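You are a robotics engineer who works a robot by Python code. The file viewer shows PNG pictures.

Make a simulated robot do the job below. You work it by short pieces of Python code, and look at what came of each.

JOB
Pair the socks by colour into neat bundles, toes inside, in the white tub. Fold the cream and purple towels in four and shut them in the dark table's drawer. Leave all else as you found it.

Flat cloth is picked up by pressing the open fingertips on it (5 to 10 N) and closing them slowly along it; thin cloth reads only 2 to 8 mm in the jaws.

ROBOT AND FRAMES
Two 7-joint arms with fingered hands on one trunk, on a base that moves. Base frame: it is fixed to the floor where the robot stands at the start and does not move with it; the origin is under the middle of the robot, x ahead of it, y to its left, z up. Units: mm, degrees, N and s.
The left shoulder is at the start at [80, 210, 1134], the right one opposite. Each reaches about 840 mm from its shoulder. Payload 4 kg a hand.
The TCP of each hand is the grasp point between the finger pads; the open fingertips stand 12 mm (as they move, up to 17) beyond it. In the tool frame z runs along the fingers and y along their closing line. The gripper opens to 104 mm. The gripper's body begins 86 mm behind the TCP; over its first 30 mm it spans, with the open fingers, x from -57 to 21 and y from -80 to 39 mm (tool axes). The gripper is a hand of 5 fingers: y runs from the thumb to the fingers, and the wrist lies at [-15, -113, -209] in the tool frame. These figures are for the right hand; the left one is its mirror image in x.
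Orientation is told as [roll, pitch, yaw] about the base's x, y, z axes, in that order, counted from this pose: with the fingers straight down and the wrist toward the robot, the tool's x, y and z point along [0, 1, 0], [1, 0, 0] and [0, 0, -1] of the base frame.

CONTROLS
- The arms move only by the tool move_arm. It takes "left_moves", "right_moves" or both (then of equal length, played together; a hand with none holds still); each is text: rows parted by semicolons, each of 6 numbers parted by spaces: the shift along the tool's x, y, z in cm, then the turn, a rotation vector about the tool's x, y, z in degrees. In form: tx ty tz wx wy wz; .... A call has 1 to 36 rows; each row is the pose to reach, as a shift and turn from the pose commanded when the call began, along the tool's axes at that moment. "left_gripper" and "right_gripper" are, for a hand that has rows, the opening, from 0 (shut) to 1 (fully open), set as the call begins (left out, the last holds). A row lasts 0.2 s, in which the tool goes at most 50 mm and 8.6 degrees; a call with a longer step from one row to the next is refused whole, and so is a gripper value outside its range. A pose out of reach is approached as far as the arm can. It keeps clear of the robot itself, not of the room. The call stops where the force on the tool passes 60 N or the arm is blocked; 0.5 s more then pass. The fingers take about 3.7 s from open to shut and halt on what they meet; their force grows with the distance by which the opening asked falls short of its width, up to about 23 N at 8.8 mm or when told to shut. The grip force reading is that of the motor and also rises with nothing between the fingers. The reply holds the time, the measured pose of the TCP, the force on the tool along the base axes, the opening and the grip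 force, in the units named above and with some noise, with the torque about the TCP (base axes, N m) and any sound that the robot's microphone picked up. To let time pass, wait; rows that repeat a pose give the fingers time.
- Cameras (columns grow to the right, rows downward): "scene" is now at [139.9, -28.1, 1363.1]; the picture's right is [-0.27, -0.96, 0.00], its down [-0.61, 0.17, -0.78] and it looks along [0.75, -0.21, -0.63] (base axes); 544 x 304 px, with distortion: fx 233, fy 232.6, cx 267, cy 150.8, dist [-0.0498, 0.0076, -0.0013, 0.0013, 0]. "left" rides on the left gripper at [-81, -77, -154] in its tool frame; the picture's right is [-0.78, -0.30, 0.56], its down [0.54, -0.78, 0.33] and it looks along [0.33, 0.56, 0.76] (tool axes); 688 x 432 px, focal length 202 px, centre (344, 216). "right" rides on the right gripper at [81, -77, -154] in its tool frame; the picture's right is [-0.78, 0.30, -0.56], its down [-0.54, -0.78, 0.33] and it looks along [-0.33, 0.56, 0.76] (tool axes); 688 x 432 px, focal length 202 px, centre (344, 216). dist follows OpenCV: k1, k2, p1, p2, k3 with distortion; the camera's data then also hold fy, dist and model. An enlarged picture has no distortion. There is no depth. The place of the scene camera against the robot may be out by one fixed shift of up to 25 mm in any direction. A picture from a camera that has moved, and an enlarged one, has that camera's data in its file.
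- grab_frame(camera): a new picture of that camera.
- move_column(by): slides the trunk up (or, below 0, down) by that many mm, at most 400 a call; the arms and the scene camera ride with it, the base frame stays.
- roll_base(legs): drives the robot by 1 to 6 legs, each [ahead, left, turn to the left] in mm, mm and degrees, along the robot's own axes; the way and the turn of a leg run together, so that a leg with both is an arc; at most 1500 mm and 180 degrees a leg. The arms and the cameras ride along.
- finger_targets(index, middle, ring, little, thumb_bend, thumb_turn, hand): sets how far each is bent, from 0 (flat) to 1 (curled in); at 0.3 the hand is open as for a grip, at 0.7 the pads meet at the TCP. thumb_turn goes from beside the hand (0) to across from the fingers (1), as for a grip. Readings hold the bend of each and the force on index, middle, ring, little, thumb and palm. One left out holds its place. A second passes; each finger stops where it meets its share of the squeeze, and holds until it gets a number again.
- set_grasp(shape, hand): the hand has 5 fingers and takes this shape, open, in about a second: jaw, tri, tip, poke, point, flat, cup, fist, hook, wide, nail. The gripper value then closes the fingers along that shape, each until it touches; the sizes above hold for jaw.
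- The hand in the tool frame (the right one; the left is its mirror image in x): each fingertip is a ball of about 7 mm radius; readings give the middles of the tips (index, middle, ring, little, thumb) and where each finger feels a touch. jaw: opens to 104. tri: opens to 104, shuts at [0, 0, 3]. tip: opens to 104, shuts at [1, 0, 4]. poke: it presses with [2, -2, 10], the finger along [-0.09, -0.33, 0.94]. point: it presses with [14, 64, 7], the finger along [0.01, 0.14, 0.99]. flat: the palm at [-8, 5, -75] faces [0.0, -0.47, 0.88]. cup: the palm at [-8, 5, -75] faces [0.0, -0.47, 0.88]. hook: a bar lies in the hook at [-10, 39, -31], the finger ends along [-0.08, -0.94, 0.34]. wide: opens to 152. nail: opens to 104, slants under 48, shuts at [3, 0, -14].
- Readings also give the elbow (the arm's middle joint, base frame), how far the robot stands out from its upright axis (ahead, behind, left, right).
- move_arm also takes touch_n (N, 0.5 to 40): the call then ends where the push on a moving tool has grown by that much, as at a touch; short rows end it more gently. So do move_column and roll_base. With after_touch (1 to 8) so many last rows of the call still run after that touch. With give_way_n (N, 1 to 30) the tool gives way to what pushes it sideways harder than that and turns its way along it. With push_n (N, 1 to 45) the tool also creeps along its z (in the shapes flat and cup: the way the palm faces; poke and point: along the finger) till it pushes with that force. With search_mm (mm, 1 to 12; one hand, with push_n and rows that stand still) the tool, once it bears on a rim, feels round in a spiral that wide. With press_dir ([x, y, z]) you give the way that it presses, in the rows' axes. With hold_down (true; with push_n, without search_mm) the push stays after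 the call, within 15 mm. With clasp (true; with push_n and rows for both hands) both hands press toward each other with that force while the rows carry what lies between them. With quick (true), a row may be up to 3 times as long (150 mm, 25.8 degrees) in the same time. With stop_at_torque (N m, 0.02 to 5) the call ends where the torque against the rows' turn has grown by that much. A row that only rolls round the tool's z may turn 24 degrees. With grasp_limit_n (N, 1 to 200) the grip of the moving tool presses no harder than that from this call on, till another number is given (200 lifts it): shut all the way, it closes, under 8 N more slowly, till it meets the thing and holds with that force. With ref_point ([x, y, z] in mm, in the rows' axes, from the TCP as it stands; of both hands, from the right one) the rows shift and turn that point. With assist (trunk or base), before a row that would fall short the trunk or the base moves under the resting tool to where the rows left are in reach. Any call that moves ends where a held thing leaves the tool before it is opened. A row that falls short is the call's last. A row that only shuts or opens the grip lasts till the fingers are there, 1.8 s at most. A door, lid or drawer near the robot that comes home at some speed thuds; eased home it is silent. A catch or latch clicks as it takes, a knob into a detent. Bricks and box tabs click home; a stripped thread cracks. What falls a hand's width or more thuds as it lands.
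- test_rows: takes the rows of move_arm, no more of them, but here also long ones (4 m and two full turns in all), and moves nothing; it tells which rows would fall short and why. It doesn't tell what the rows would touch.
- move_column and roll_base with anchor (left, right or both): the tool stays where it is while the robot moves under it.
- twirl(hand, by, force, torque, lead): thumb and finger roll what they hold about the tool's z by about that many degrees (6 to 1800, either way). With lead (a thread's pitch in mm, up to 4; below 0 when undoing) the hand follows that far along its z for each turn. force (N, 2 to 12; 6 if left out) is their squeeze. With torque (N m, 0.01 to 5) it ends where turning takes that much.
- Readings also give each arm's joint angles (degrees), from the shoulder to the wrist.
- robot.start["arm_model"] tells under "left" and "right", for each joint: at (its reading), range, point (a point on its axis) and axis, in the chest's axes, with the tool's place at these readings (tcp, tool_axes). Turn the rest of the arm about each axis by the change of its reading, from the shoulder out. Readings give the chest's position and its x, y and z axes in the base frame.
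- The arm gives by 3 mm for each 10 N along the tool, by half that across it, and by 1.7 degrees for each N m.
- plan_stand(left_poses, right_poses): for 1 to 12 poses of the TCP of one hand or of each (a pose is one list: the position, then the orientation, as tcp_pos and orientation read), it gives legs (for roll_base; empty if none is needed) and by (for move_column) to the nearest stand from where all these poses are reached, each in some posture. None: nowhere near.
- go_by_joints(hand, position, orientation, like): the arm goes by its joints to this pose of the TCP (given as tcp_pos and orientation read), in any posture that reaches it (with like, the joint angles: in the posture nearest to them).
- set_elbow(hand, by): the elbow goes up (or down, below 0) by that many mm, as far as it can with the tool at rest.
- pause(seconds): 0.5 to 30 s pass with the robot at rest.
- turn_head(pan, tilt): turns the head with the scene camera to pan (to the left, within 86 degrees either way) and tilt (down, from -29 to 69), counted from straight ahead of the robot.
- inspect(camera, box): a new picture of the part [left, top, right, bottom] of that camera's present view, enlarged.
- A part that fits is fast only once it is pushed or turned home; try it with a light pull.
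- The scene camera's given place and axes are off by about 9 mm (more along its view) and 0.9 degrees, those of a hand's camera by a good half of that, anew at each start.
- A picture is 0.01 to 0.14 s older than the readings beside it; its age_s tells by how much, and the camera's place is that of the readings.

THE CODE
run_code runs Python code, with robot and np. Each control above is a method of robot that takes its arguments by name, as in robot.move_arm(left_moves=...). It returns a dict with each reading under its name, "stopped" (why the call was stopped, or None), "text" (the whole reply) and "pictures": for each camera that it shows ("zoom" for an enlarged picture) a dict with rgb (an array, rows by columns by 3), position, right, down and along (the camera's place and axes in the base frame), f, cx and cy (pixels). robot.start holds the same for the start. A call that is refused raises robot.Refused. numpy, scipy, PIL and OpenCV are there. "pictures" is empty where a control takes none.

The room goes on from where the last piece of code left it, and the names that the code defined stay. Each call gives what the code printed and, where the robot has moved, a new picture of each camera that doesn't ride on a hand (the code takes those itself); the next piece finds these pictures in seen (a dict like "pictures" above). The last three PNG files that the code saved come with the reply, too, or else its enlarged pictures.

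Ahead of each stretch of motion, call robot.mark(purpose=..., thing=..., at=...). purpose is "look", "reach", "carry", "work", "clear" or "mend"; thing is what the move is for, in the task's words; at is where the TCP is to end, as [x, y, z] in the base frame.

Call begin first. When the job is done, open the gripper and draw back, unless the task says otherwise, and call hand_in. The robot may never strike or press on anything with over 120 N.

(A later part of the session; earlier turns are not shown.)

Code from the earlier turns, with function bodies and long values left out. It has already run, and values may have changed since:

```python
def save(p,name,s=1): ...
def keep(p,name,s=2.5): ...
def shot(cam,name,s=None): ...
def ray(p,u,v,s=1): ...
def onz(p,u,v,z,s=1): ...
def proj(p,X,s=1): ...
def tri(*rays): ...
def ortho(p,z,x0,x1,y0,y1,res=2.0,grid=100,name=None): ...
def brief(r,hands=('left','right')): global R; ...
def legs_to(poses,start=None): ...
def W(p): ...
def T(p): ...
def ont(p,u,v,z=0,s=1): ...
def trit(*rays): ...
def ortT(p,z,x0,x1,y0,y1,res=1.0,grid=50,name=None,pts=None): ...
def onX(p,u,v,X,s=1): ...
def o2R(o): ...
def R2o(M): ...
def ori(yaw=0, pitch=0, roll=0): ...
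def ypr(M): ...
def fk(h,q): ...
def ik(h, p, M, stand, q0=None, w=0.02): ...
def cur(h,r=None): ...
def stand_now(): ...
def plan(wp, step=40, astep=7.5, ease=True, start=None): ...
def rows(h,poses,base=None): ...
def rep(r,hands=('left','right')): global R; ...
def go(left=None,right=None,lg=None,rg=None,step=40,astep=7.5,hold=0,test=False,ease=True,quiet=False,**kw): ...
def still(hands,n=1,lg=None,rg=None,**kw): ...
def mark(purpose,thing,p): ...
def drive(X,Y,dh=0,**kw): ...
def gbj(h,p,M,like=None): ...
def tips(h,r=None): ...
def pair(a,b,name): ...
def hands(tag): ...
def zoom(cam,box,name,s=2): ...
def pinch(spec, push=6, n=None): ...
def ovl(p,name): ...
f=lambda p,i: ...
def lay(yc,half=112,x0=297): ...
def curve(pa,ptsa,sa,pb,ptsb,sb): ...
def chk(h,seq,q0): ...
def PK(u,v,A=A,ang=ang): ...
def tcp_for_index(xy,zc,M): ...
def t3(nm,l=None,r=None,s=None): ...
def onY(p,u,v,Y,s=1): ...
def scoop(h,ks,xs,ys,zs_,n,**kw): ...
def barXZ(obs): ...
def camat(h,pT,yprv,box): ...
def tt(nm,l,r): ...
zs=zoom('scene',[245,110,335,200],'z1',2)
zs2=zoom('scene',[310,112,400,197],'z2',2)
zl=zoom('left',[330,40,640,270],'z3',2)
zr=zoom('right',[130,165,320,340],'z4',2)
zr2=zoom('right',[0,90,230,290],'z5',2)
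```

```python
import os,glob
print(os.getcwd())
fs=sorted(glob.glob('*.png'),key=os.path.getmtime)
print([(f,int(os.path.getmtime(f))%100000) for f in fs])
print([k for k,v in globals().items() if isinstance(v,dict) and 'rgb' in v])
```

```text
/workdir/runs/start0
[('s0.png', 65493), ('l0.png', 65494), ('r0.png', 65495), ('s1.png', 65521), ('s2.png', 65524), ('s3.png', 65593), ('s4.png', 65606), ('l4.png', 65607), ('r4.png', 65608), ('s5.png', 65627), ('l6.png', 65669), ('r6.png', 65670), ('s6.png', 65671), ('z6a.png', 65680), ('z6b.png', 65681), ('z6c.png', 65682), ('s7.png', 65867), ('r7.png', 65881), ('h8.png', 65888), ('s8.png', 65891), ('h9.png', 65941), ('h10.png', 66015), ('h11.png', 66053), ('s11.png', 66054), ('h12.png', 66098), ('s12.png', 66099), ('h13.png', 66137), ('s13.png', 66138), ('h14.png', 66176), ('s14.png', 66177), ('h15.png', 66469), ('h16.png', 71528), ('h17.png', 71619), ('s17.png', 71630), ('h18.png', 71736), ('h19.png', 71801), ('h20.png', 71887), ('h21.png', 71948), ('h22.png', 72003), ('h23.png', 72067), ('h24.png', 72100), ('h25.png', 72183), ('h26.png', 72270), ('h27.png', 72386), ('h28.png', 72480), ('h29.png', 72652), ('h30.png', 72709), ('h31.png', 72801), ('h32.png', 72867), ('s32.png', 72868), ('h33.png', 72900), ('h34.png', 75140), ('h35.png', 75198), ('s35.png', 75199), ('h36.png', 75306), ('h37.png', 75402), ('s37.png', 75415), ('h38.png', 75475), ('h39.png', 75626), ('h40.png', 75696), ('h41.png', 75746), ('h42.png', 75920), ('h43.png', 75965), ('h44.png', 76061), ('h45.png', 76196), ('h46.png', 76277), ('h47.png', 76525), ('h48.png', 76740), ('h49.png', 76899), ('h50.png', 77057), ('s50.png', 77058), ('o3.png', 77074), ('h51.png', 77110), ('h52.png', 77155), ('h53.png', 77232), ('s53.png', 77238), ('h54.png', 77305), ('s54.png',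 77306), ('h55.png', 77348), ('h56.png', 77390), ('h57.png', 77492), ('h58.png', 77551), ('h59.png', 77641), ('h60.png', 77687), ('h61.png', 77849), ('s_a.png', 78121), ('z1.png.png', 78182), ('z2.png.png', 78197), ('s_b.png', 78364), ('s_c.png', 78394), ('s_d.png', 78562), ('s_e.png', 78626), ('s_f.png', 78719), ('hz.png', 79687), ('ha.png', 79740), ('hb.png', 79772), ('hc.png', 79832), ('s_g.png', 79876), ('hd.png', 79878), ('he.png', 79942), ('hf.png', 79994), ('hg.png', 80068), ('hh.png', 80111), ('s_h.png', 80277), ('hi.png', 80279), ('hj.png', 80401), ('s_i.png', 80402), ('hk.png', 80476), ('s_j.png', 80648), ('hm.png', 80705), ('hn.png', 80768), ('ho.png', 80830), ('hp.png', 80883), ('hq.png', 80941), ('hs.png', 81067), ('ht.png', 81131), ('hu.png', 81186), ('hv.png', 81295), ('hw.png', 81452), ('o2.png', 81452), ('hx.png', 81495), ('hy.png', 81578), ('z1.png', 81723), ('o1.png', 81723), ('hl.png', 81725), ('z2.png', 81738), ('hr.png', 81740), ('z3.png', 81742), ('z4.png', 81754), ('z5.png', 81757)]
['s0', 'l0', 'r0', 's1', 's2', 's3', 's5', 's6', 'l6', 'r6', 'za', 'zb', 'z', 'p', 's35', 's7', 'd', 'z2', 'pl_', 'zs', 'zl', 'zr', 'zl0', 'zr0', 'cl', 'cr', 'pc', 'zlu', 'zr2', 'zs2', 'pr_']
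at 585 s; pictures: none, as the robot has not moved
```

View /workdir/runs/start0/s50.png

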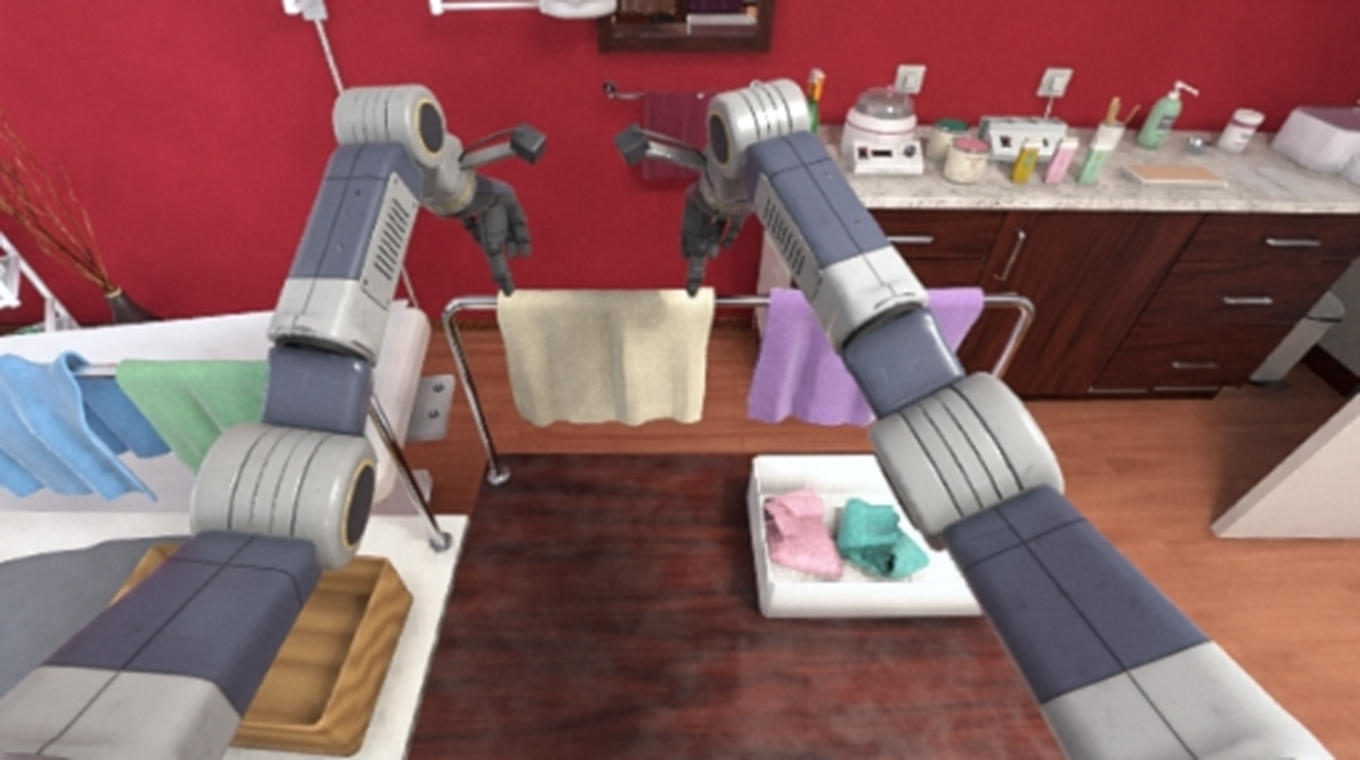

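View /workdir/runs/start0/s54.png

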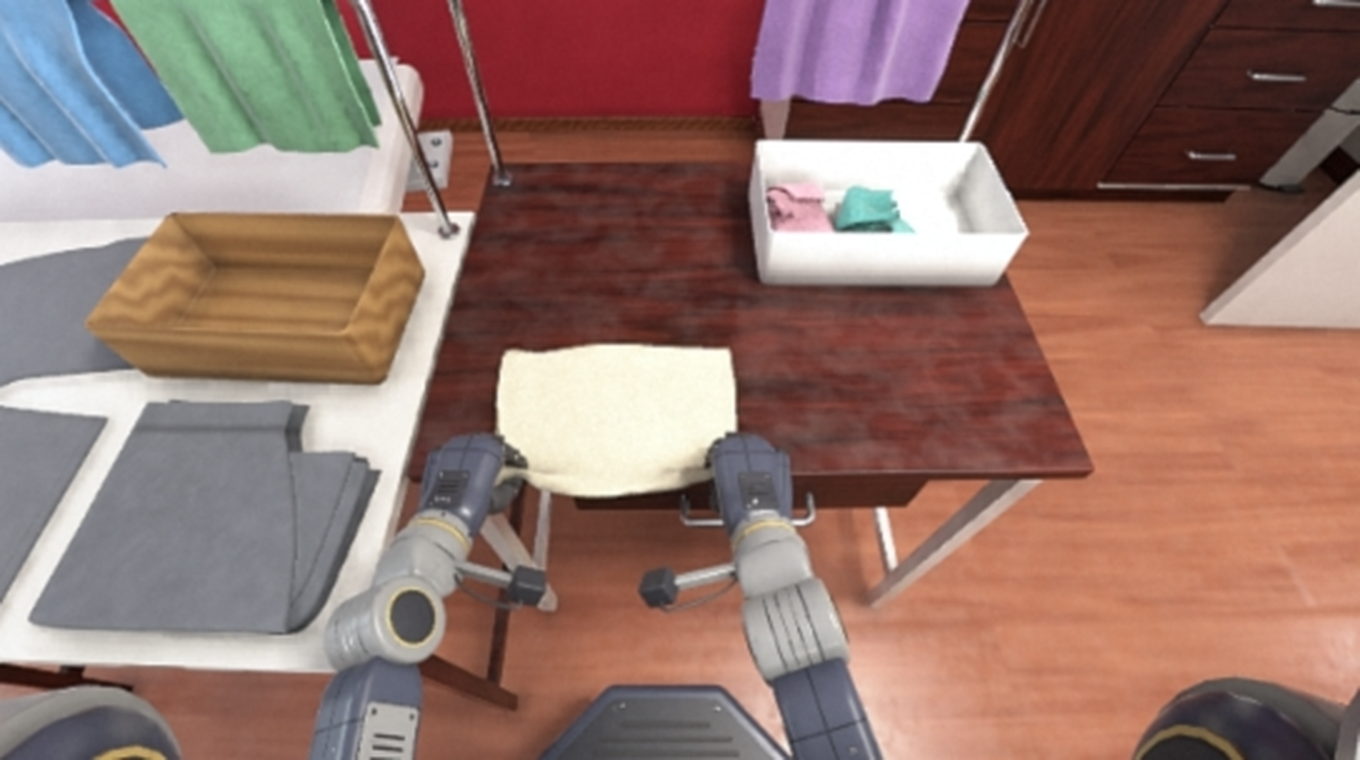

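View /workdir/runs/start0/s37.png

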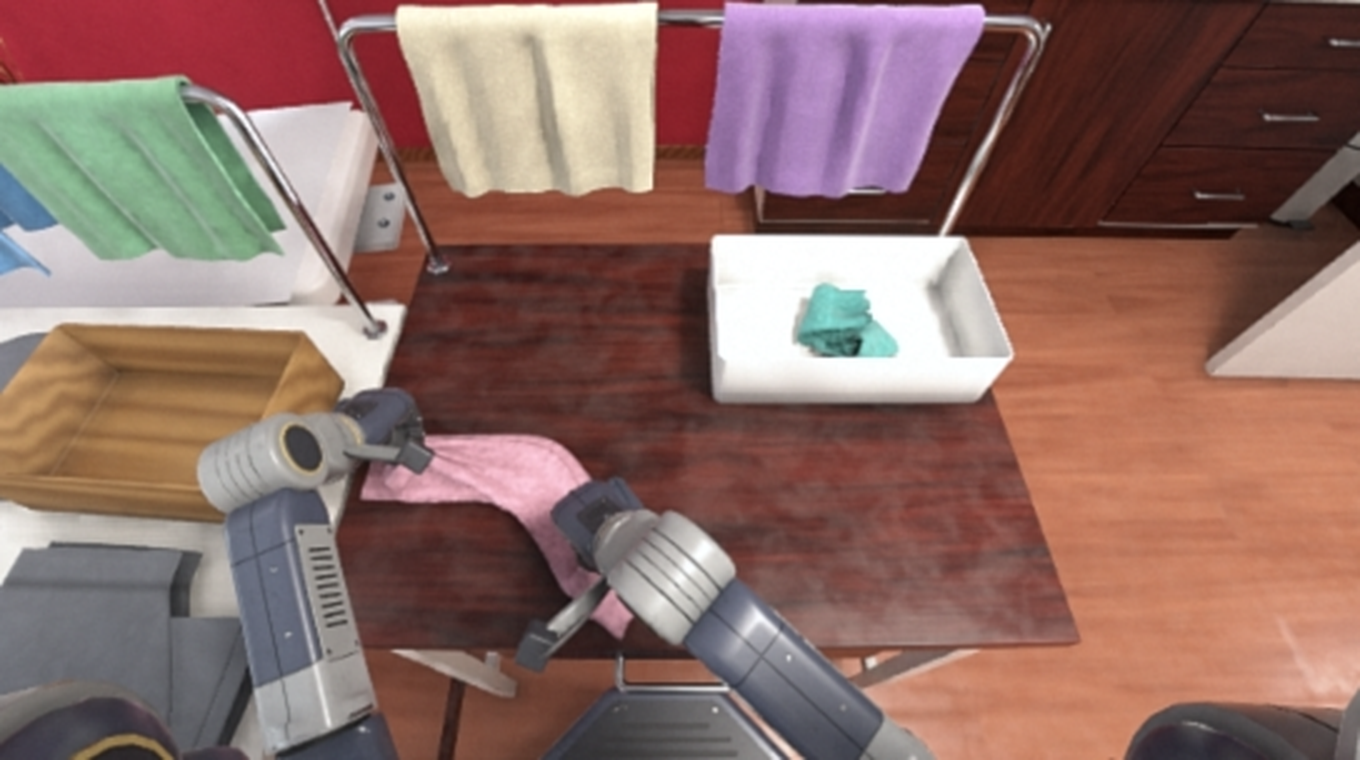

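View /workdir/runs/start0/h61.png

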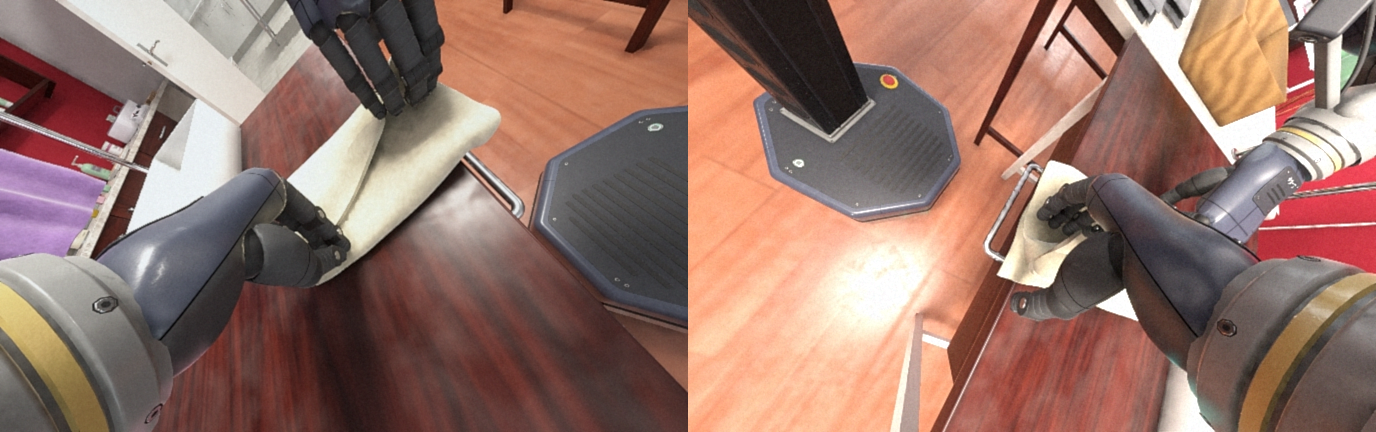

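View /workdir/runs/start0/z2.png.png

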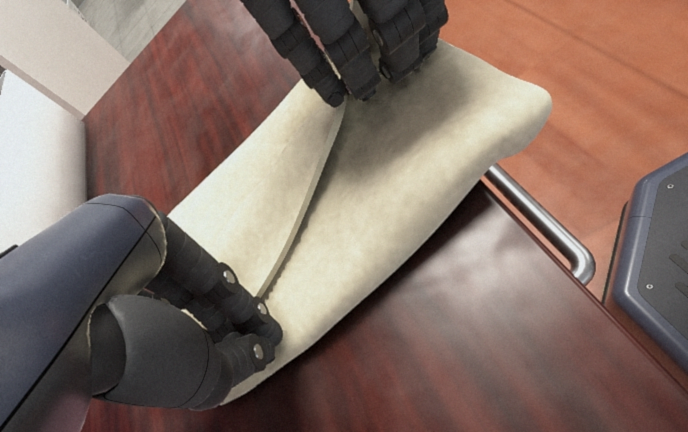

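View /workdir/runs/start0/s_g.png

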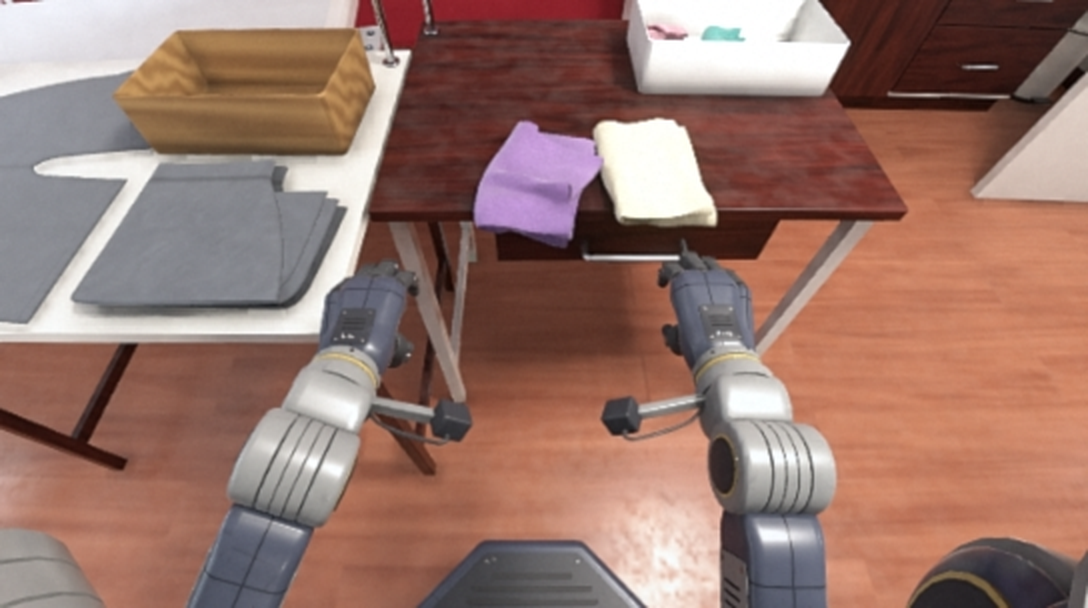

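```python
import inspect as _i
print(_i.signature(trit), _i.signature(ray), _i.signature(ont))
def tri2(obs):
    A=np.zeros((3,3)); b=np.zeros(3); rs=[]
    for p,u,v,s in obs:
        a=np.array(ont(p,u,v,-100,s)); c=np.array(ont(p,u,v,0,s))
        a=np.array([a[0],a[1],-100.]); c=np.array([c[0],c[1],0.])
        d=(a-c)/np.linalg.norm(a-c); P=np.eye(3)-np.outer(d,d); A+=P; b+=P@a; rs.append((a,P))
    x=np.linalg.solve(A,b); return x.round(1),[round(float(np.linalg.norm(P@(x-a))),1) for a,P in rs]
print('pL1',tri2([(zs,633,99,2),(zl,352,376,2),(zr2,872,301,2)]))
print('pL2',tri2([(zs,671,130,2),(zl,398,377,2),(zr2,890,354,2)]))
print('pL3',tri2([(zs,696,171,2),(zl,435,389,2),(zr2,882,402,2)]))
print('cTop',tri2([(zs2,585,89,2),(zl,700,103,2),(zr,1018,249,2)]))
print('cLow',tri2([(zs2,647,114,2),(zl,778,75,2),(zr,1056,307,2)]))
print('cRidge',tri2([(zs2,640,210,2),(zl,835,118,2),(zr,968,365,2)]))
```

```text
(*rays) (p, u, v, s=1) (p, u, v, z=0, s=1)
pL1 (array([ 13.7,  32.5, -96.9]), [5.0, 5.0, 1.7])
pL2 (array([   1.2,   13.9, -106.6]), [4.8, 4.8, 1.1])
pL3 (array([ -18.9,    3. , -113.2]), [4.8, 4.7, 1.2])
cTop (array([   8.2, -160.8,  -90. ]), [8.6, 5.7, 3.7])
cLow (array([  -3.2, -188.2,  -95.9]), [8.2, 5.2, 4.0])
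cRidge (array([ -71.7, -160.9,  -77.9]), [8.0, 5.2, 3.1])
at 585 s; pictures: none, as the robot has not moved
```

```python
L1=[((-312,128,5),ori(0,20,0)),((-316,121,-50),ori(0,27,0)),((-303,120,-85),ori(0,30,0))]
L2=[((-280,120,-86),ori(0,31,0)),((-150,118,-88),ori(0,39,0)),((-45,118,-90),ori(0,45,0))]
go(left=L1+L2,test=True)
mark('reach',"dark table's drawer",(-303,120,-85))
r=go(left=L1,step=35)
print(r['stopped'])
if r['stopped'] is None:
    mark('work',"dark table's drawer",(-45,118,-90))
    r=go(left=L2,step=20)
    print(r['text'][-400:])
pl_=shot('left','hl',1)
```

```text
13 rows: every row is in reach
left fingertips at the last pose, as now bent (base frame): [[1139.0, -152.0, 708.0], [1140.0, -170.0, 708.0], [1144.0, -187.0, 711.0], [1152.0, -201.0, 721.0], [1147.0, -160.0, 705.0]]
t 588.8 stopped: None stand [-621.7  156.5  279.2    0. ]
  left [-303.8  119.9  -84.9] ypr [-0.2 30.1  0.2] F [-1.3  0.6  0.9] w 0.0 gf 2.7 ff [0.0, 0.1, 0.0, 0.0, 0.0, 0.0] 
      q [-76.2, -7.9, -4.6, 104.6, -66.7, -84.0, 80.0] elb [-556.  428.  -15.]
  >> left joints allow a turn about the tool's z of: [160.0, -160.0]
None
t 592.6 stopped: None stand [-623.5  156.2  279.1    0. ]
  left [-50.3 117.8 -87. ] ypr [ 0.2 45.3 -0.1] F [-14.8   1.4   3.1] w 2.3 gf 3.3 ff [0.1, 13.6, 1.5, 0.2, 0.0, 0.0] 
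      q [-56.1, 14.5, 19.1, 71.6, -88.2, -37.9, 87.9] elb [-516.  317.  -16.]
  >> left joints allow a turn about the tool's z of: [20.0, -130.0]
bow: [1680.0, 294.0, 912.0]
left joints allow a turn about the tool's z of: [20.0, -130.0]
trunk travel left (down, up): [-454.0, 386.0]
robot x, y, heading: [1721.8, -151.8, -175.7]
stands out: [590.0, 270.0, 300.0, 520.0]
chest position: [1724.0, -153.0, 1078.1]
chest axes: [[-0.9972, -0.0747, 0.0008], [0.0747, -0.9972, 0.0013], [0.0007, 0.0013, 1.0]]
head pan, tilt: [-0.1, 55.0]
stops so far: 1
at 593 s; pictures: scene, hl.png
```

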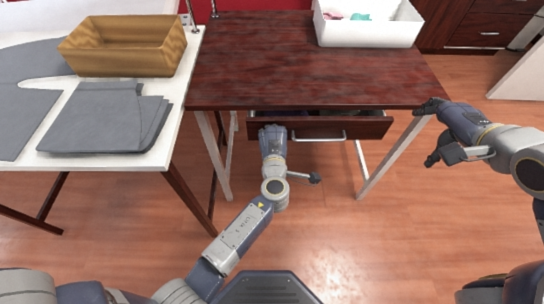

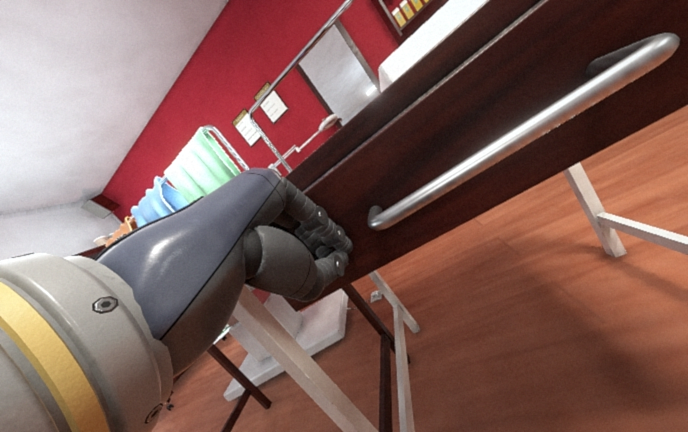

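```python
mark('work',"dark table's drawer",(-7,118,-90))
r=go(left=[((6,118,-90),ori(0,45,0))],step=4,touch_n=12)
print(r['text'][:700])
z=zoom('scene',[225,85,415,165],'z1',2)
```

```text
t 597.7 stopped: stopped in row 16 (left hand): the force on the tool changed by as much as was asked; the commanded pose now lies on the row's line, as far along as the tool got stand [-622.5  156.2  279.1    0. ]
  left [ -5.9 117.9 -88.7] ypr [ 0.4 45.9  0.4] F [-10.8   1.1   1. ] w 2.7 gf 3.4 ff [0.0, 10.2, 0.5, 0.0, 0.1, 0.0] 
      q [-49.5, 21.4, 18.3, 62.4, -94.3, -33.6, 91.8] elb [-488.  293.   -7.]
  >> left joints allow a turn about the tool's z of: [20.0, -110.0] | heard: thud | stopped in row 16 (left hand): the force on the tool changed by as much as was asked; the commanded pose now lies on the row's line, as far along as the tool got
time: 597.7
left_tcp_pos: [1105.2, -161.1, 710.3]
left_orientation: [0.4, -45.9, -175.3]
left_force: [10.9, -0.3, 1.0]
left_wrist_torque: [0.01, -0.04, 0.04]
left_gripper_width: 2.7
left_finger_force: 3.4
left_shape: jaw
left_bend: [0.71, 0.73, 0.71, 0.71, 0.64, 1.0]
left_finger forces: [0.0, 10.2, 0.5, 0.0, 0.1, 0.0]
left_fingertips: [[-7.1, 1.4, 3.8], [11.4, -2.9, 0.6], [27.5, 3.2, 0.0], [43.3, 6.5, -12.5], [0.9, -9.2, 0.5]]
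left_touch: [-, [13.4, 17.4, -2.2], [30.2, 21.9, -5.1], -, -]
left_joint angles: [-49.5, 21.4, 18.3, 62.4, -94.3, -33.6, 91.8]
left_elbow: [1599.0, -300.0, 792.0]
right_tcp_pos: [1274.6, 155.8, 899.4]
right_orientation: [-0.6, -18.2, -175.6]
right_force: [-1.3, 1.3, 0.
at 599 s; pictures: scene, z1.png
```

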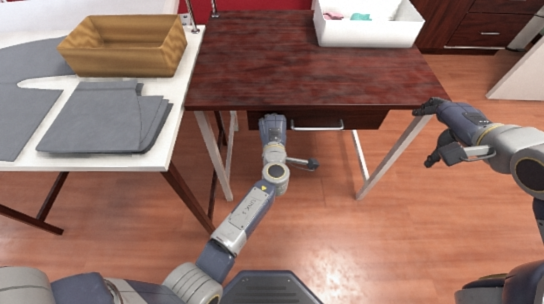

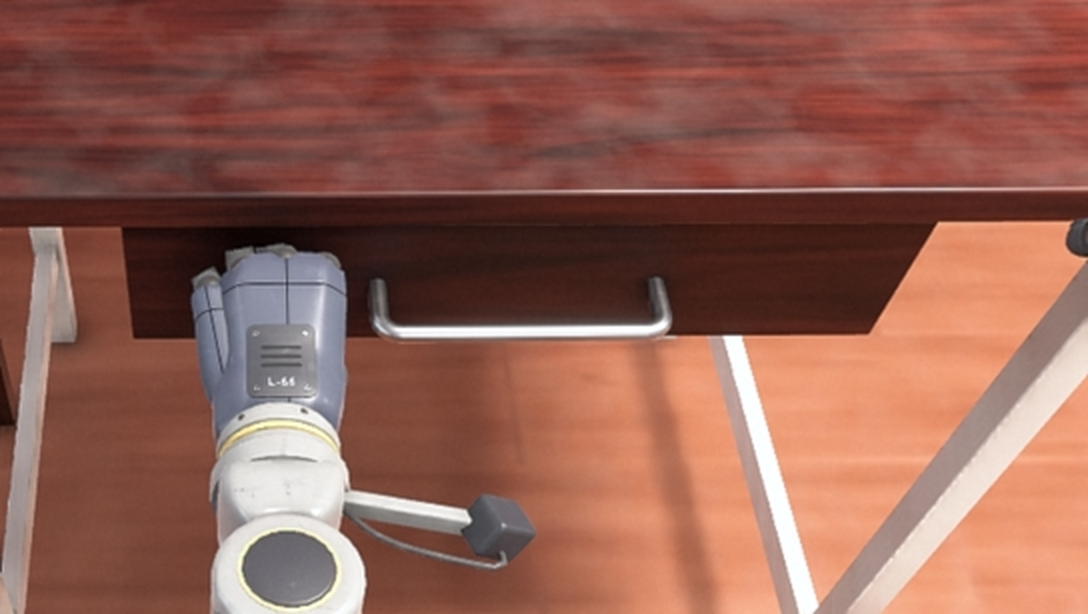

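```python
print(cur('left')[0], cur('right')[0])
z=zoom('scene',[225,85,415,165],'z1',2)
print('handle bar', ont(z,520,331,-79,2), 'panel bottom', ont(z,133,338,-128,2), ont(z,870,333,-128,2), 'table edge', ont(z,544,191,0,2))
Lb=[((-70,122,-82),ori(0,44,0)),((-190,160,-10),ori(0,35,0)),((-250,200,70),ori(0,25,0))]
go(left=Lb,test=True)
```

```text
[ -5.9 117.9 -88.7] [-198.6 -185.4  100.4]
handle bar [-23.9  -0.9 -79. ] panel bottom [  12.9  219.1 -128. ] [  15.6 -225.8 -128. ] table edge [ 3.7 -3.   0. ]
10 rows: every row is in reach
left fingertips at the last pose, as now bent (base frame): [[1347.0, -220.0, 866.0], [1352.0, -237.0, 867.0], [1349.0, -255.0, 870.0], [1353.0, -269.0, 882.0], [1357.0, -227.0, 865.0]]
at 602 s; pictures: scene, z1.png
```

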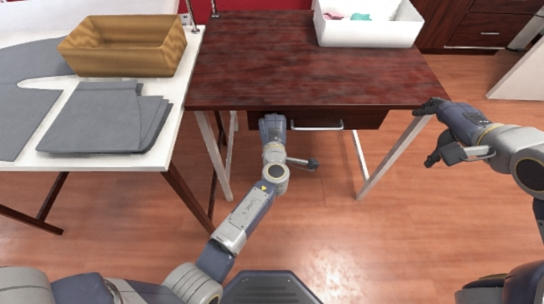

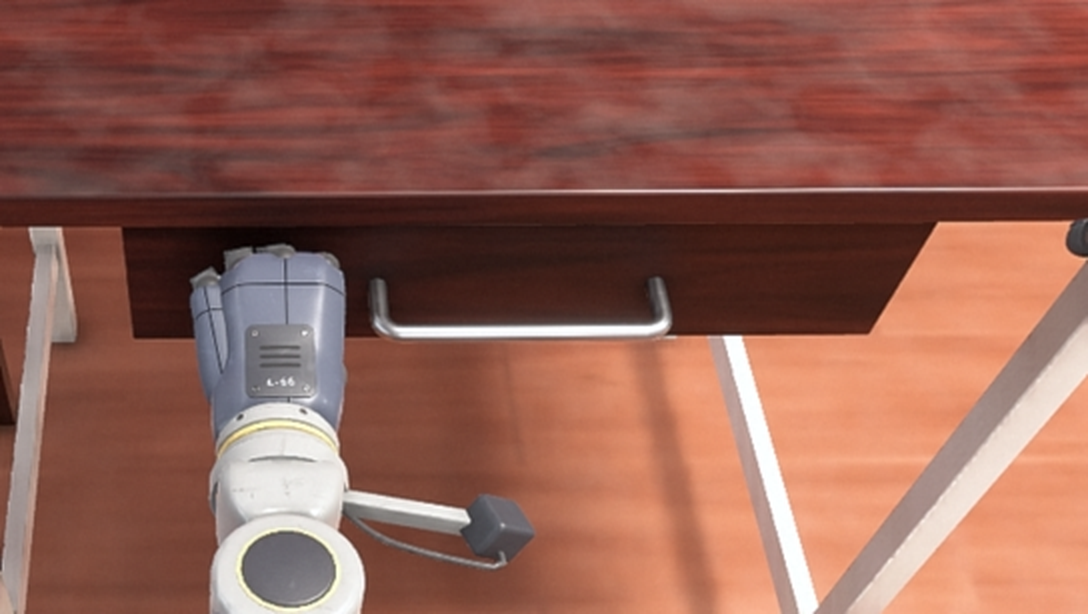

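```python
mark('clear',"dark table's drawer",(-250,200,70))
r=go(left=Lb,lg=1.0,step=30)
z=zoom('scene',[225,85,415,165],'z1',2)
print('handle bar', ont(z,520,331,-79,2))
zt=zoom('scene',[300,0,440,60],'z2',2)
pl_=shot('left','hl',1)
```

```text
t 605.4 stopped: None stand [-621.5  156.5  279.1    0. ]
  left [-245.2  201.3   70.3] ypr [-0.3 24.8 -0.2] F [ 0.6  0.1 -0.1] w 98.7 gf 0.0 ff [0.1, 0.0, 0.0, 0.0, 0.0, 0.0] 
      q [-63.9, 2.7, 9.5, 134.7, -45.7, -89.6, 33.2] elb [-548.  371.  -21.]
  >> left joints allow a turn about the tool's z of: [80.0, -200.0]
handle bar [-23.8  -0.5 -79. ]
at 608 s; pictures: scene, z1.png, z2.png, hl.png
```

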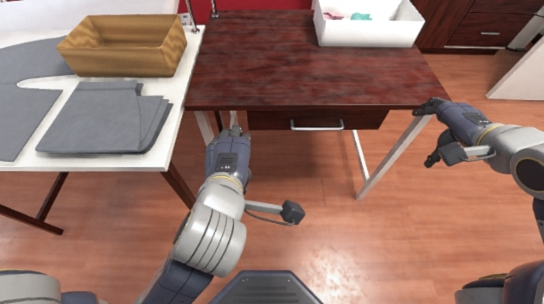

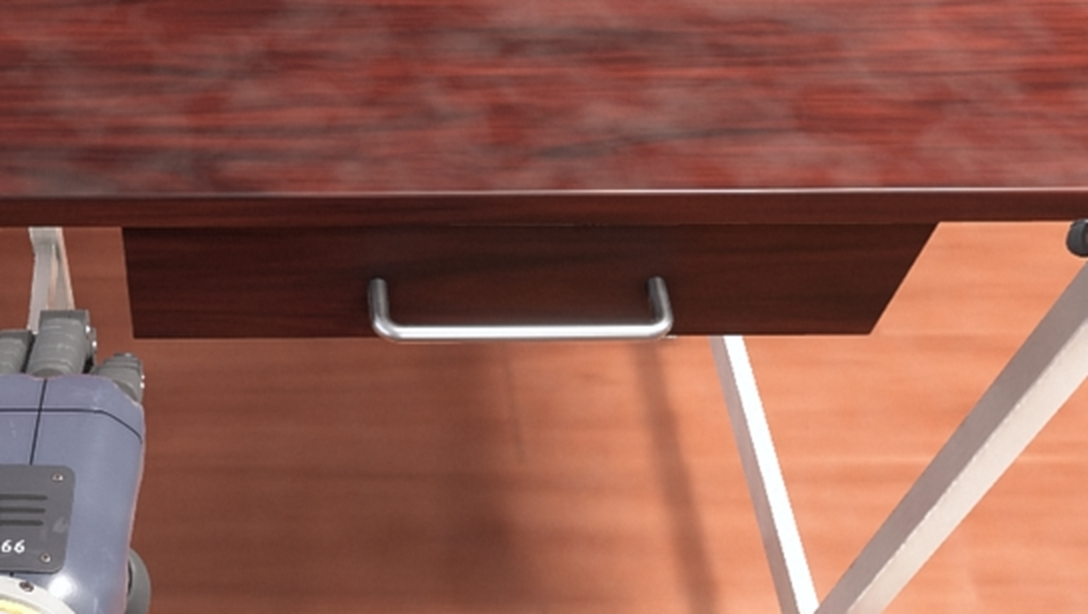

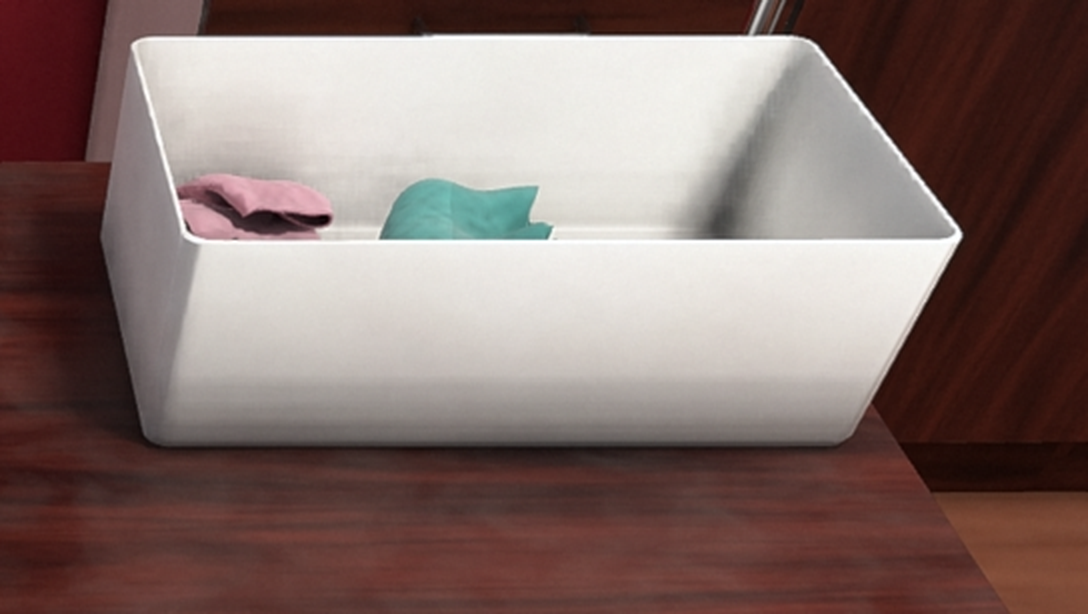

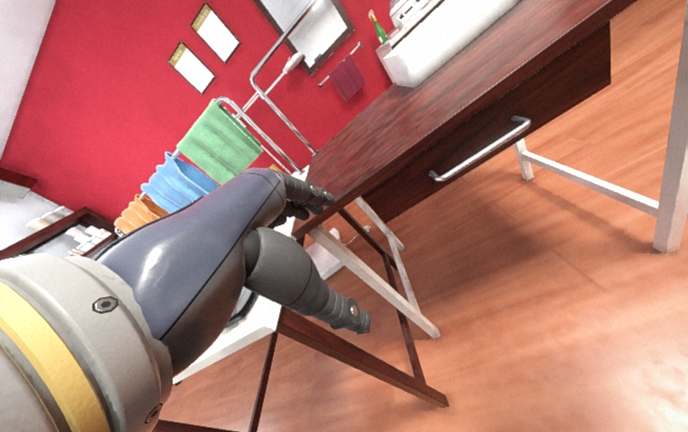

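View /workdir/runs/start0/s6.png

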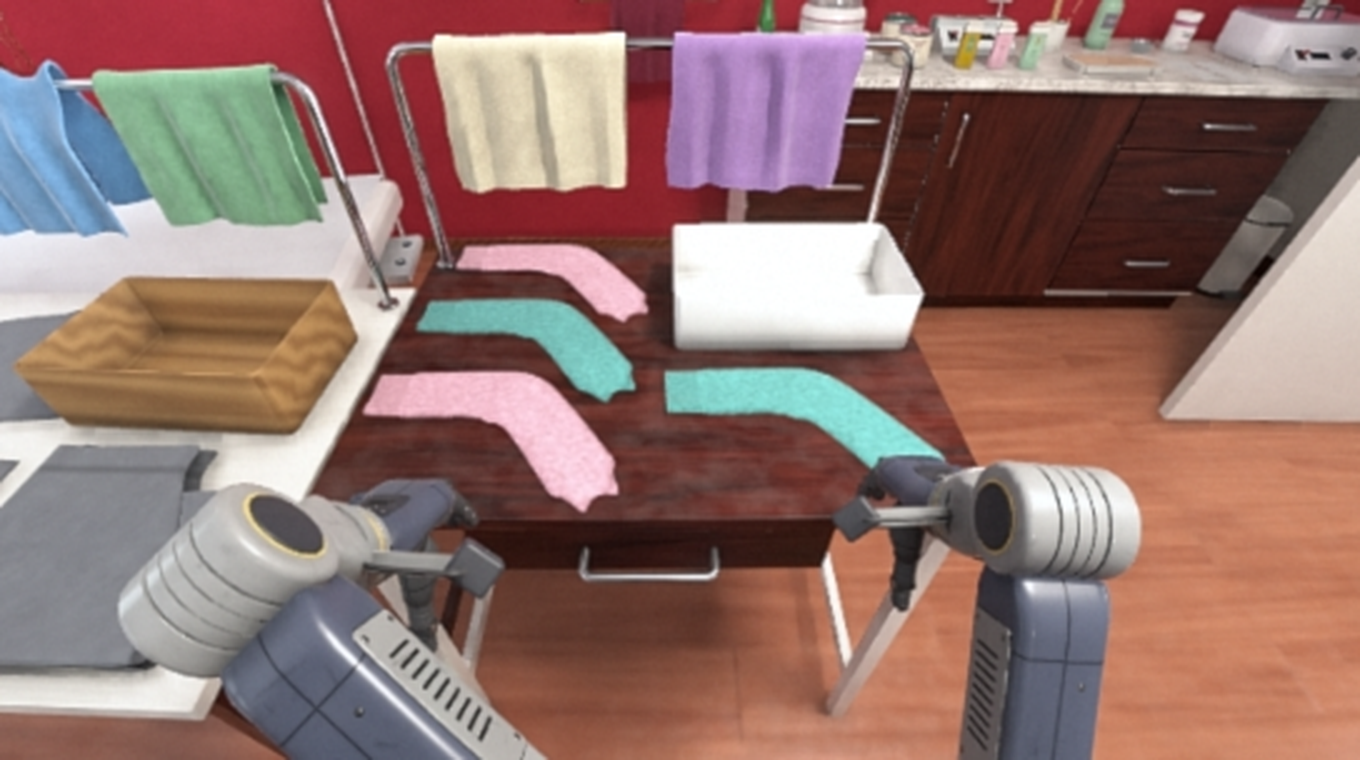

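View /workdir/runs/start0/s4.png

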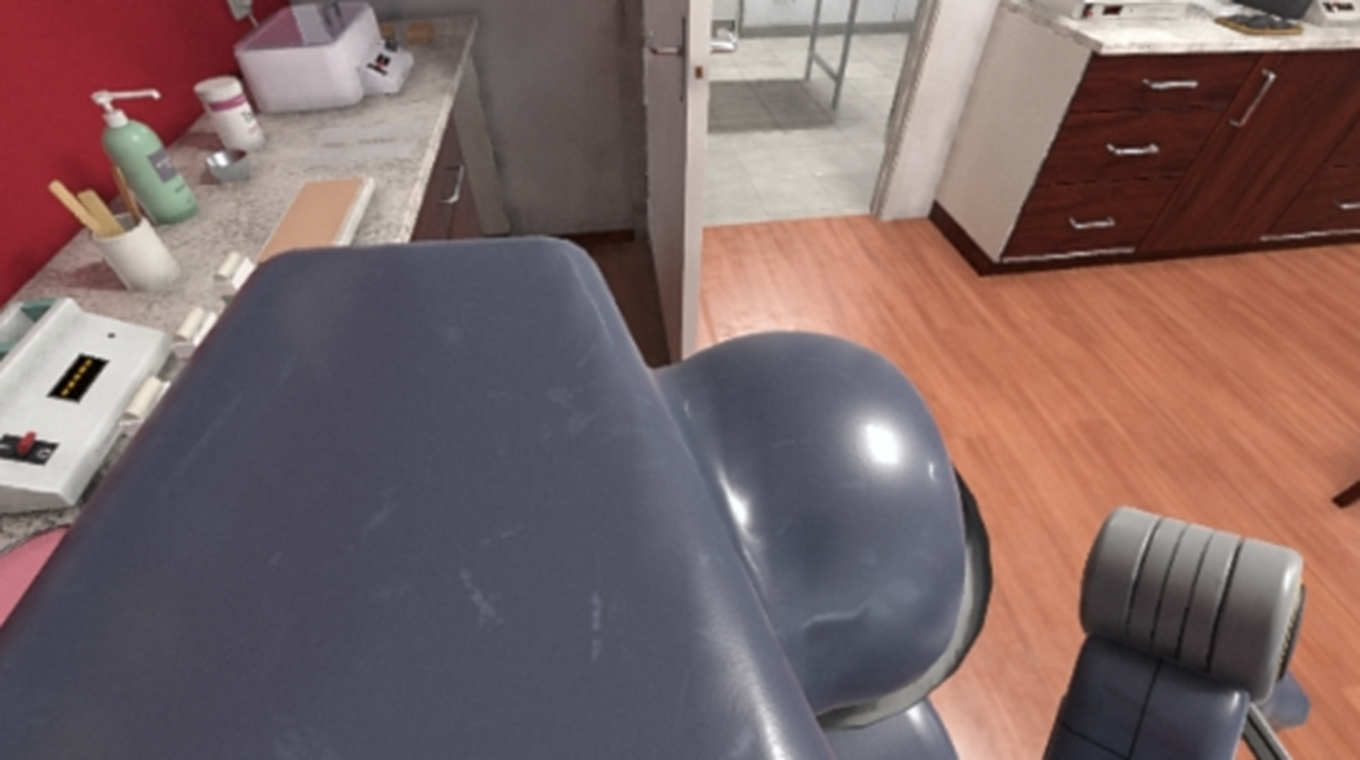

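Request:
hand_in()

```text
Handed in.
```

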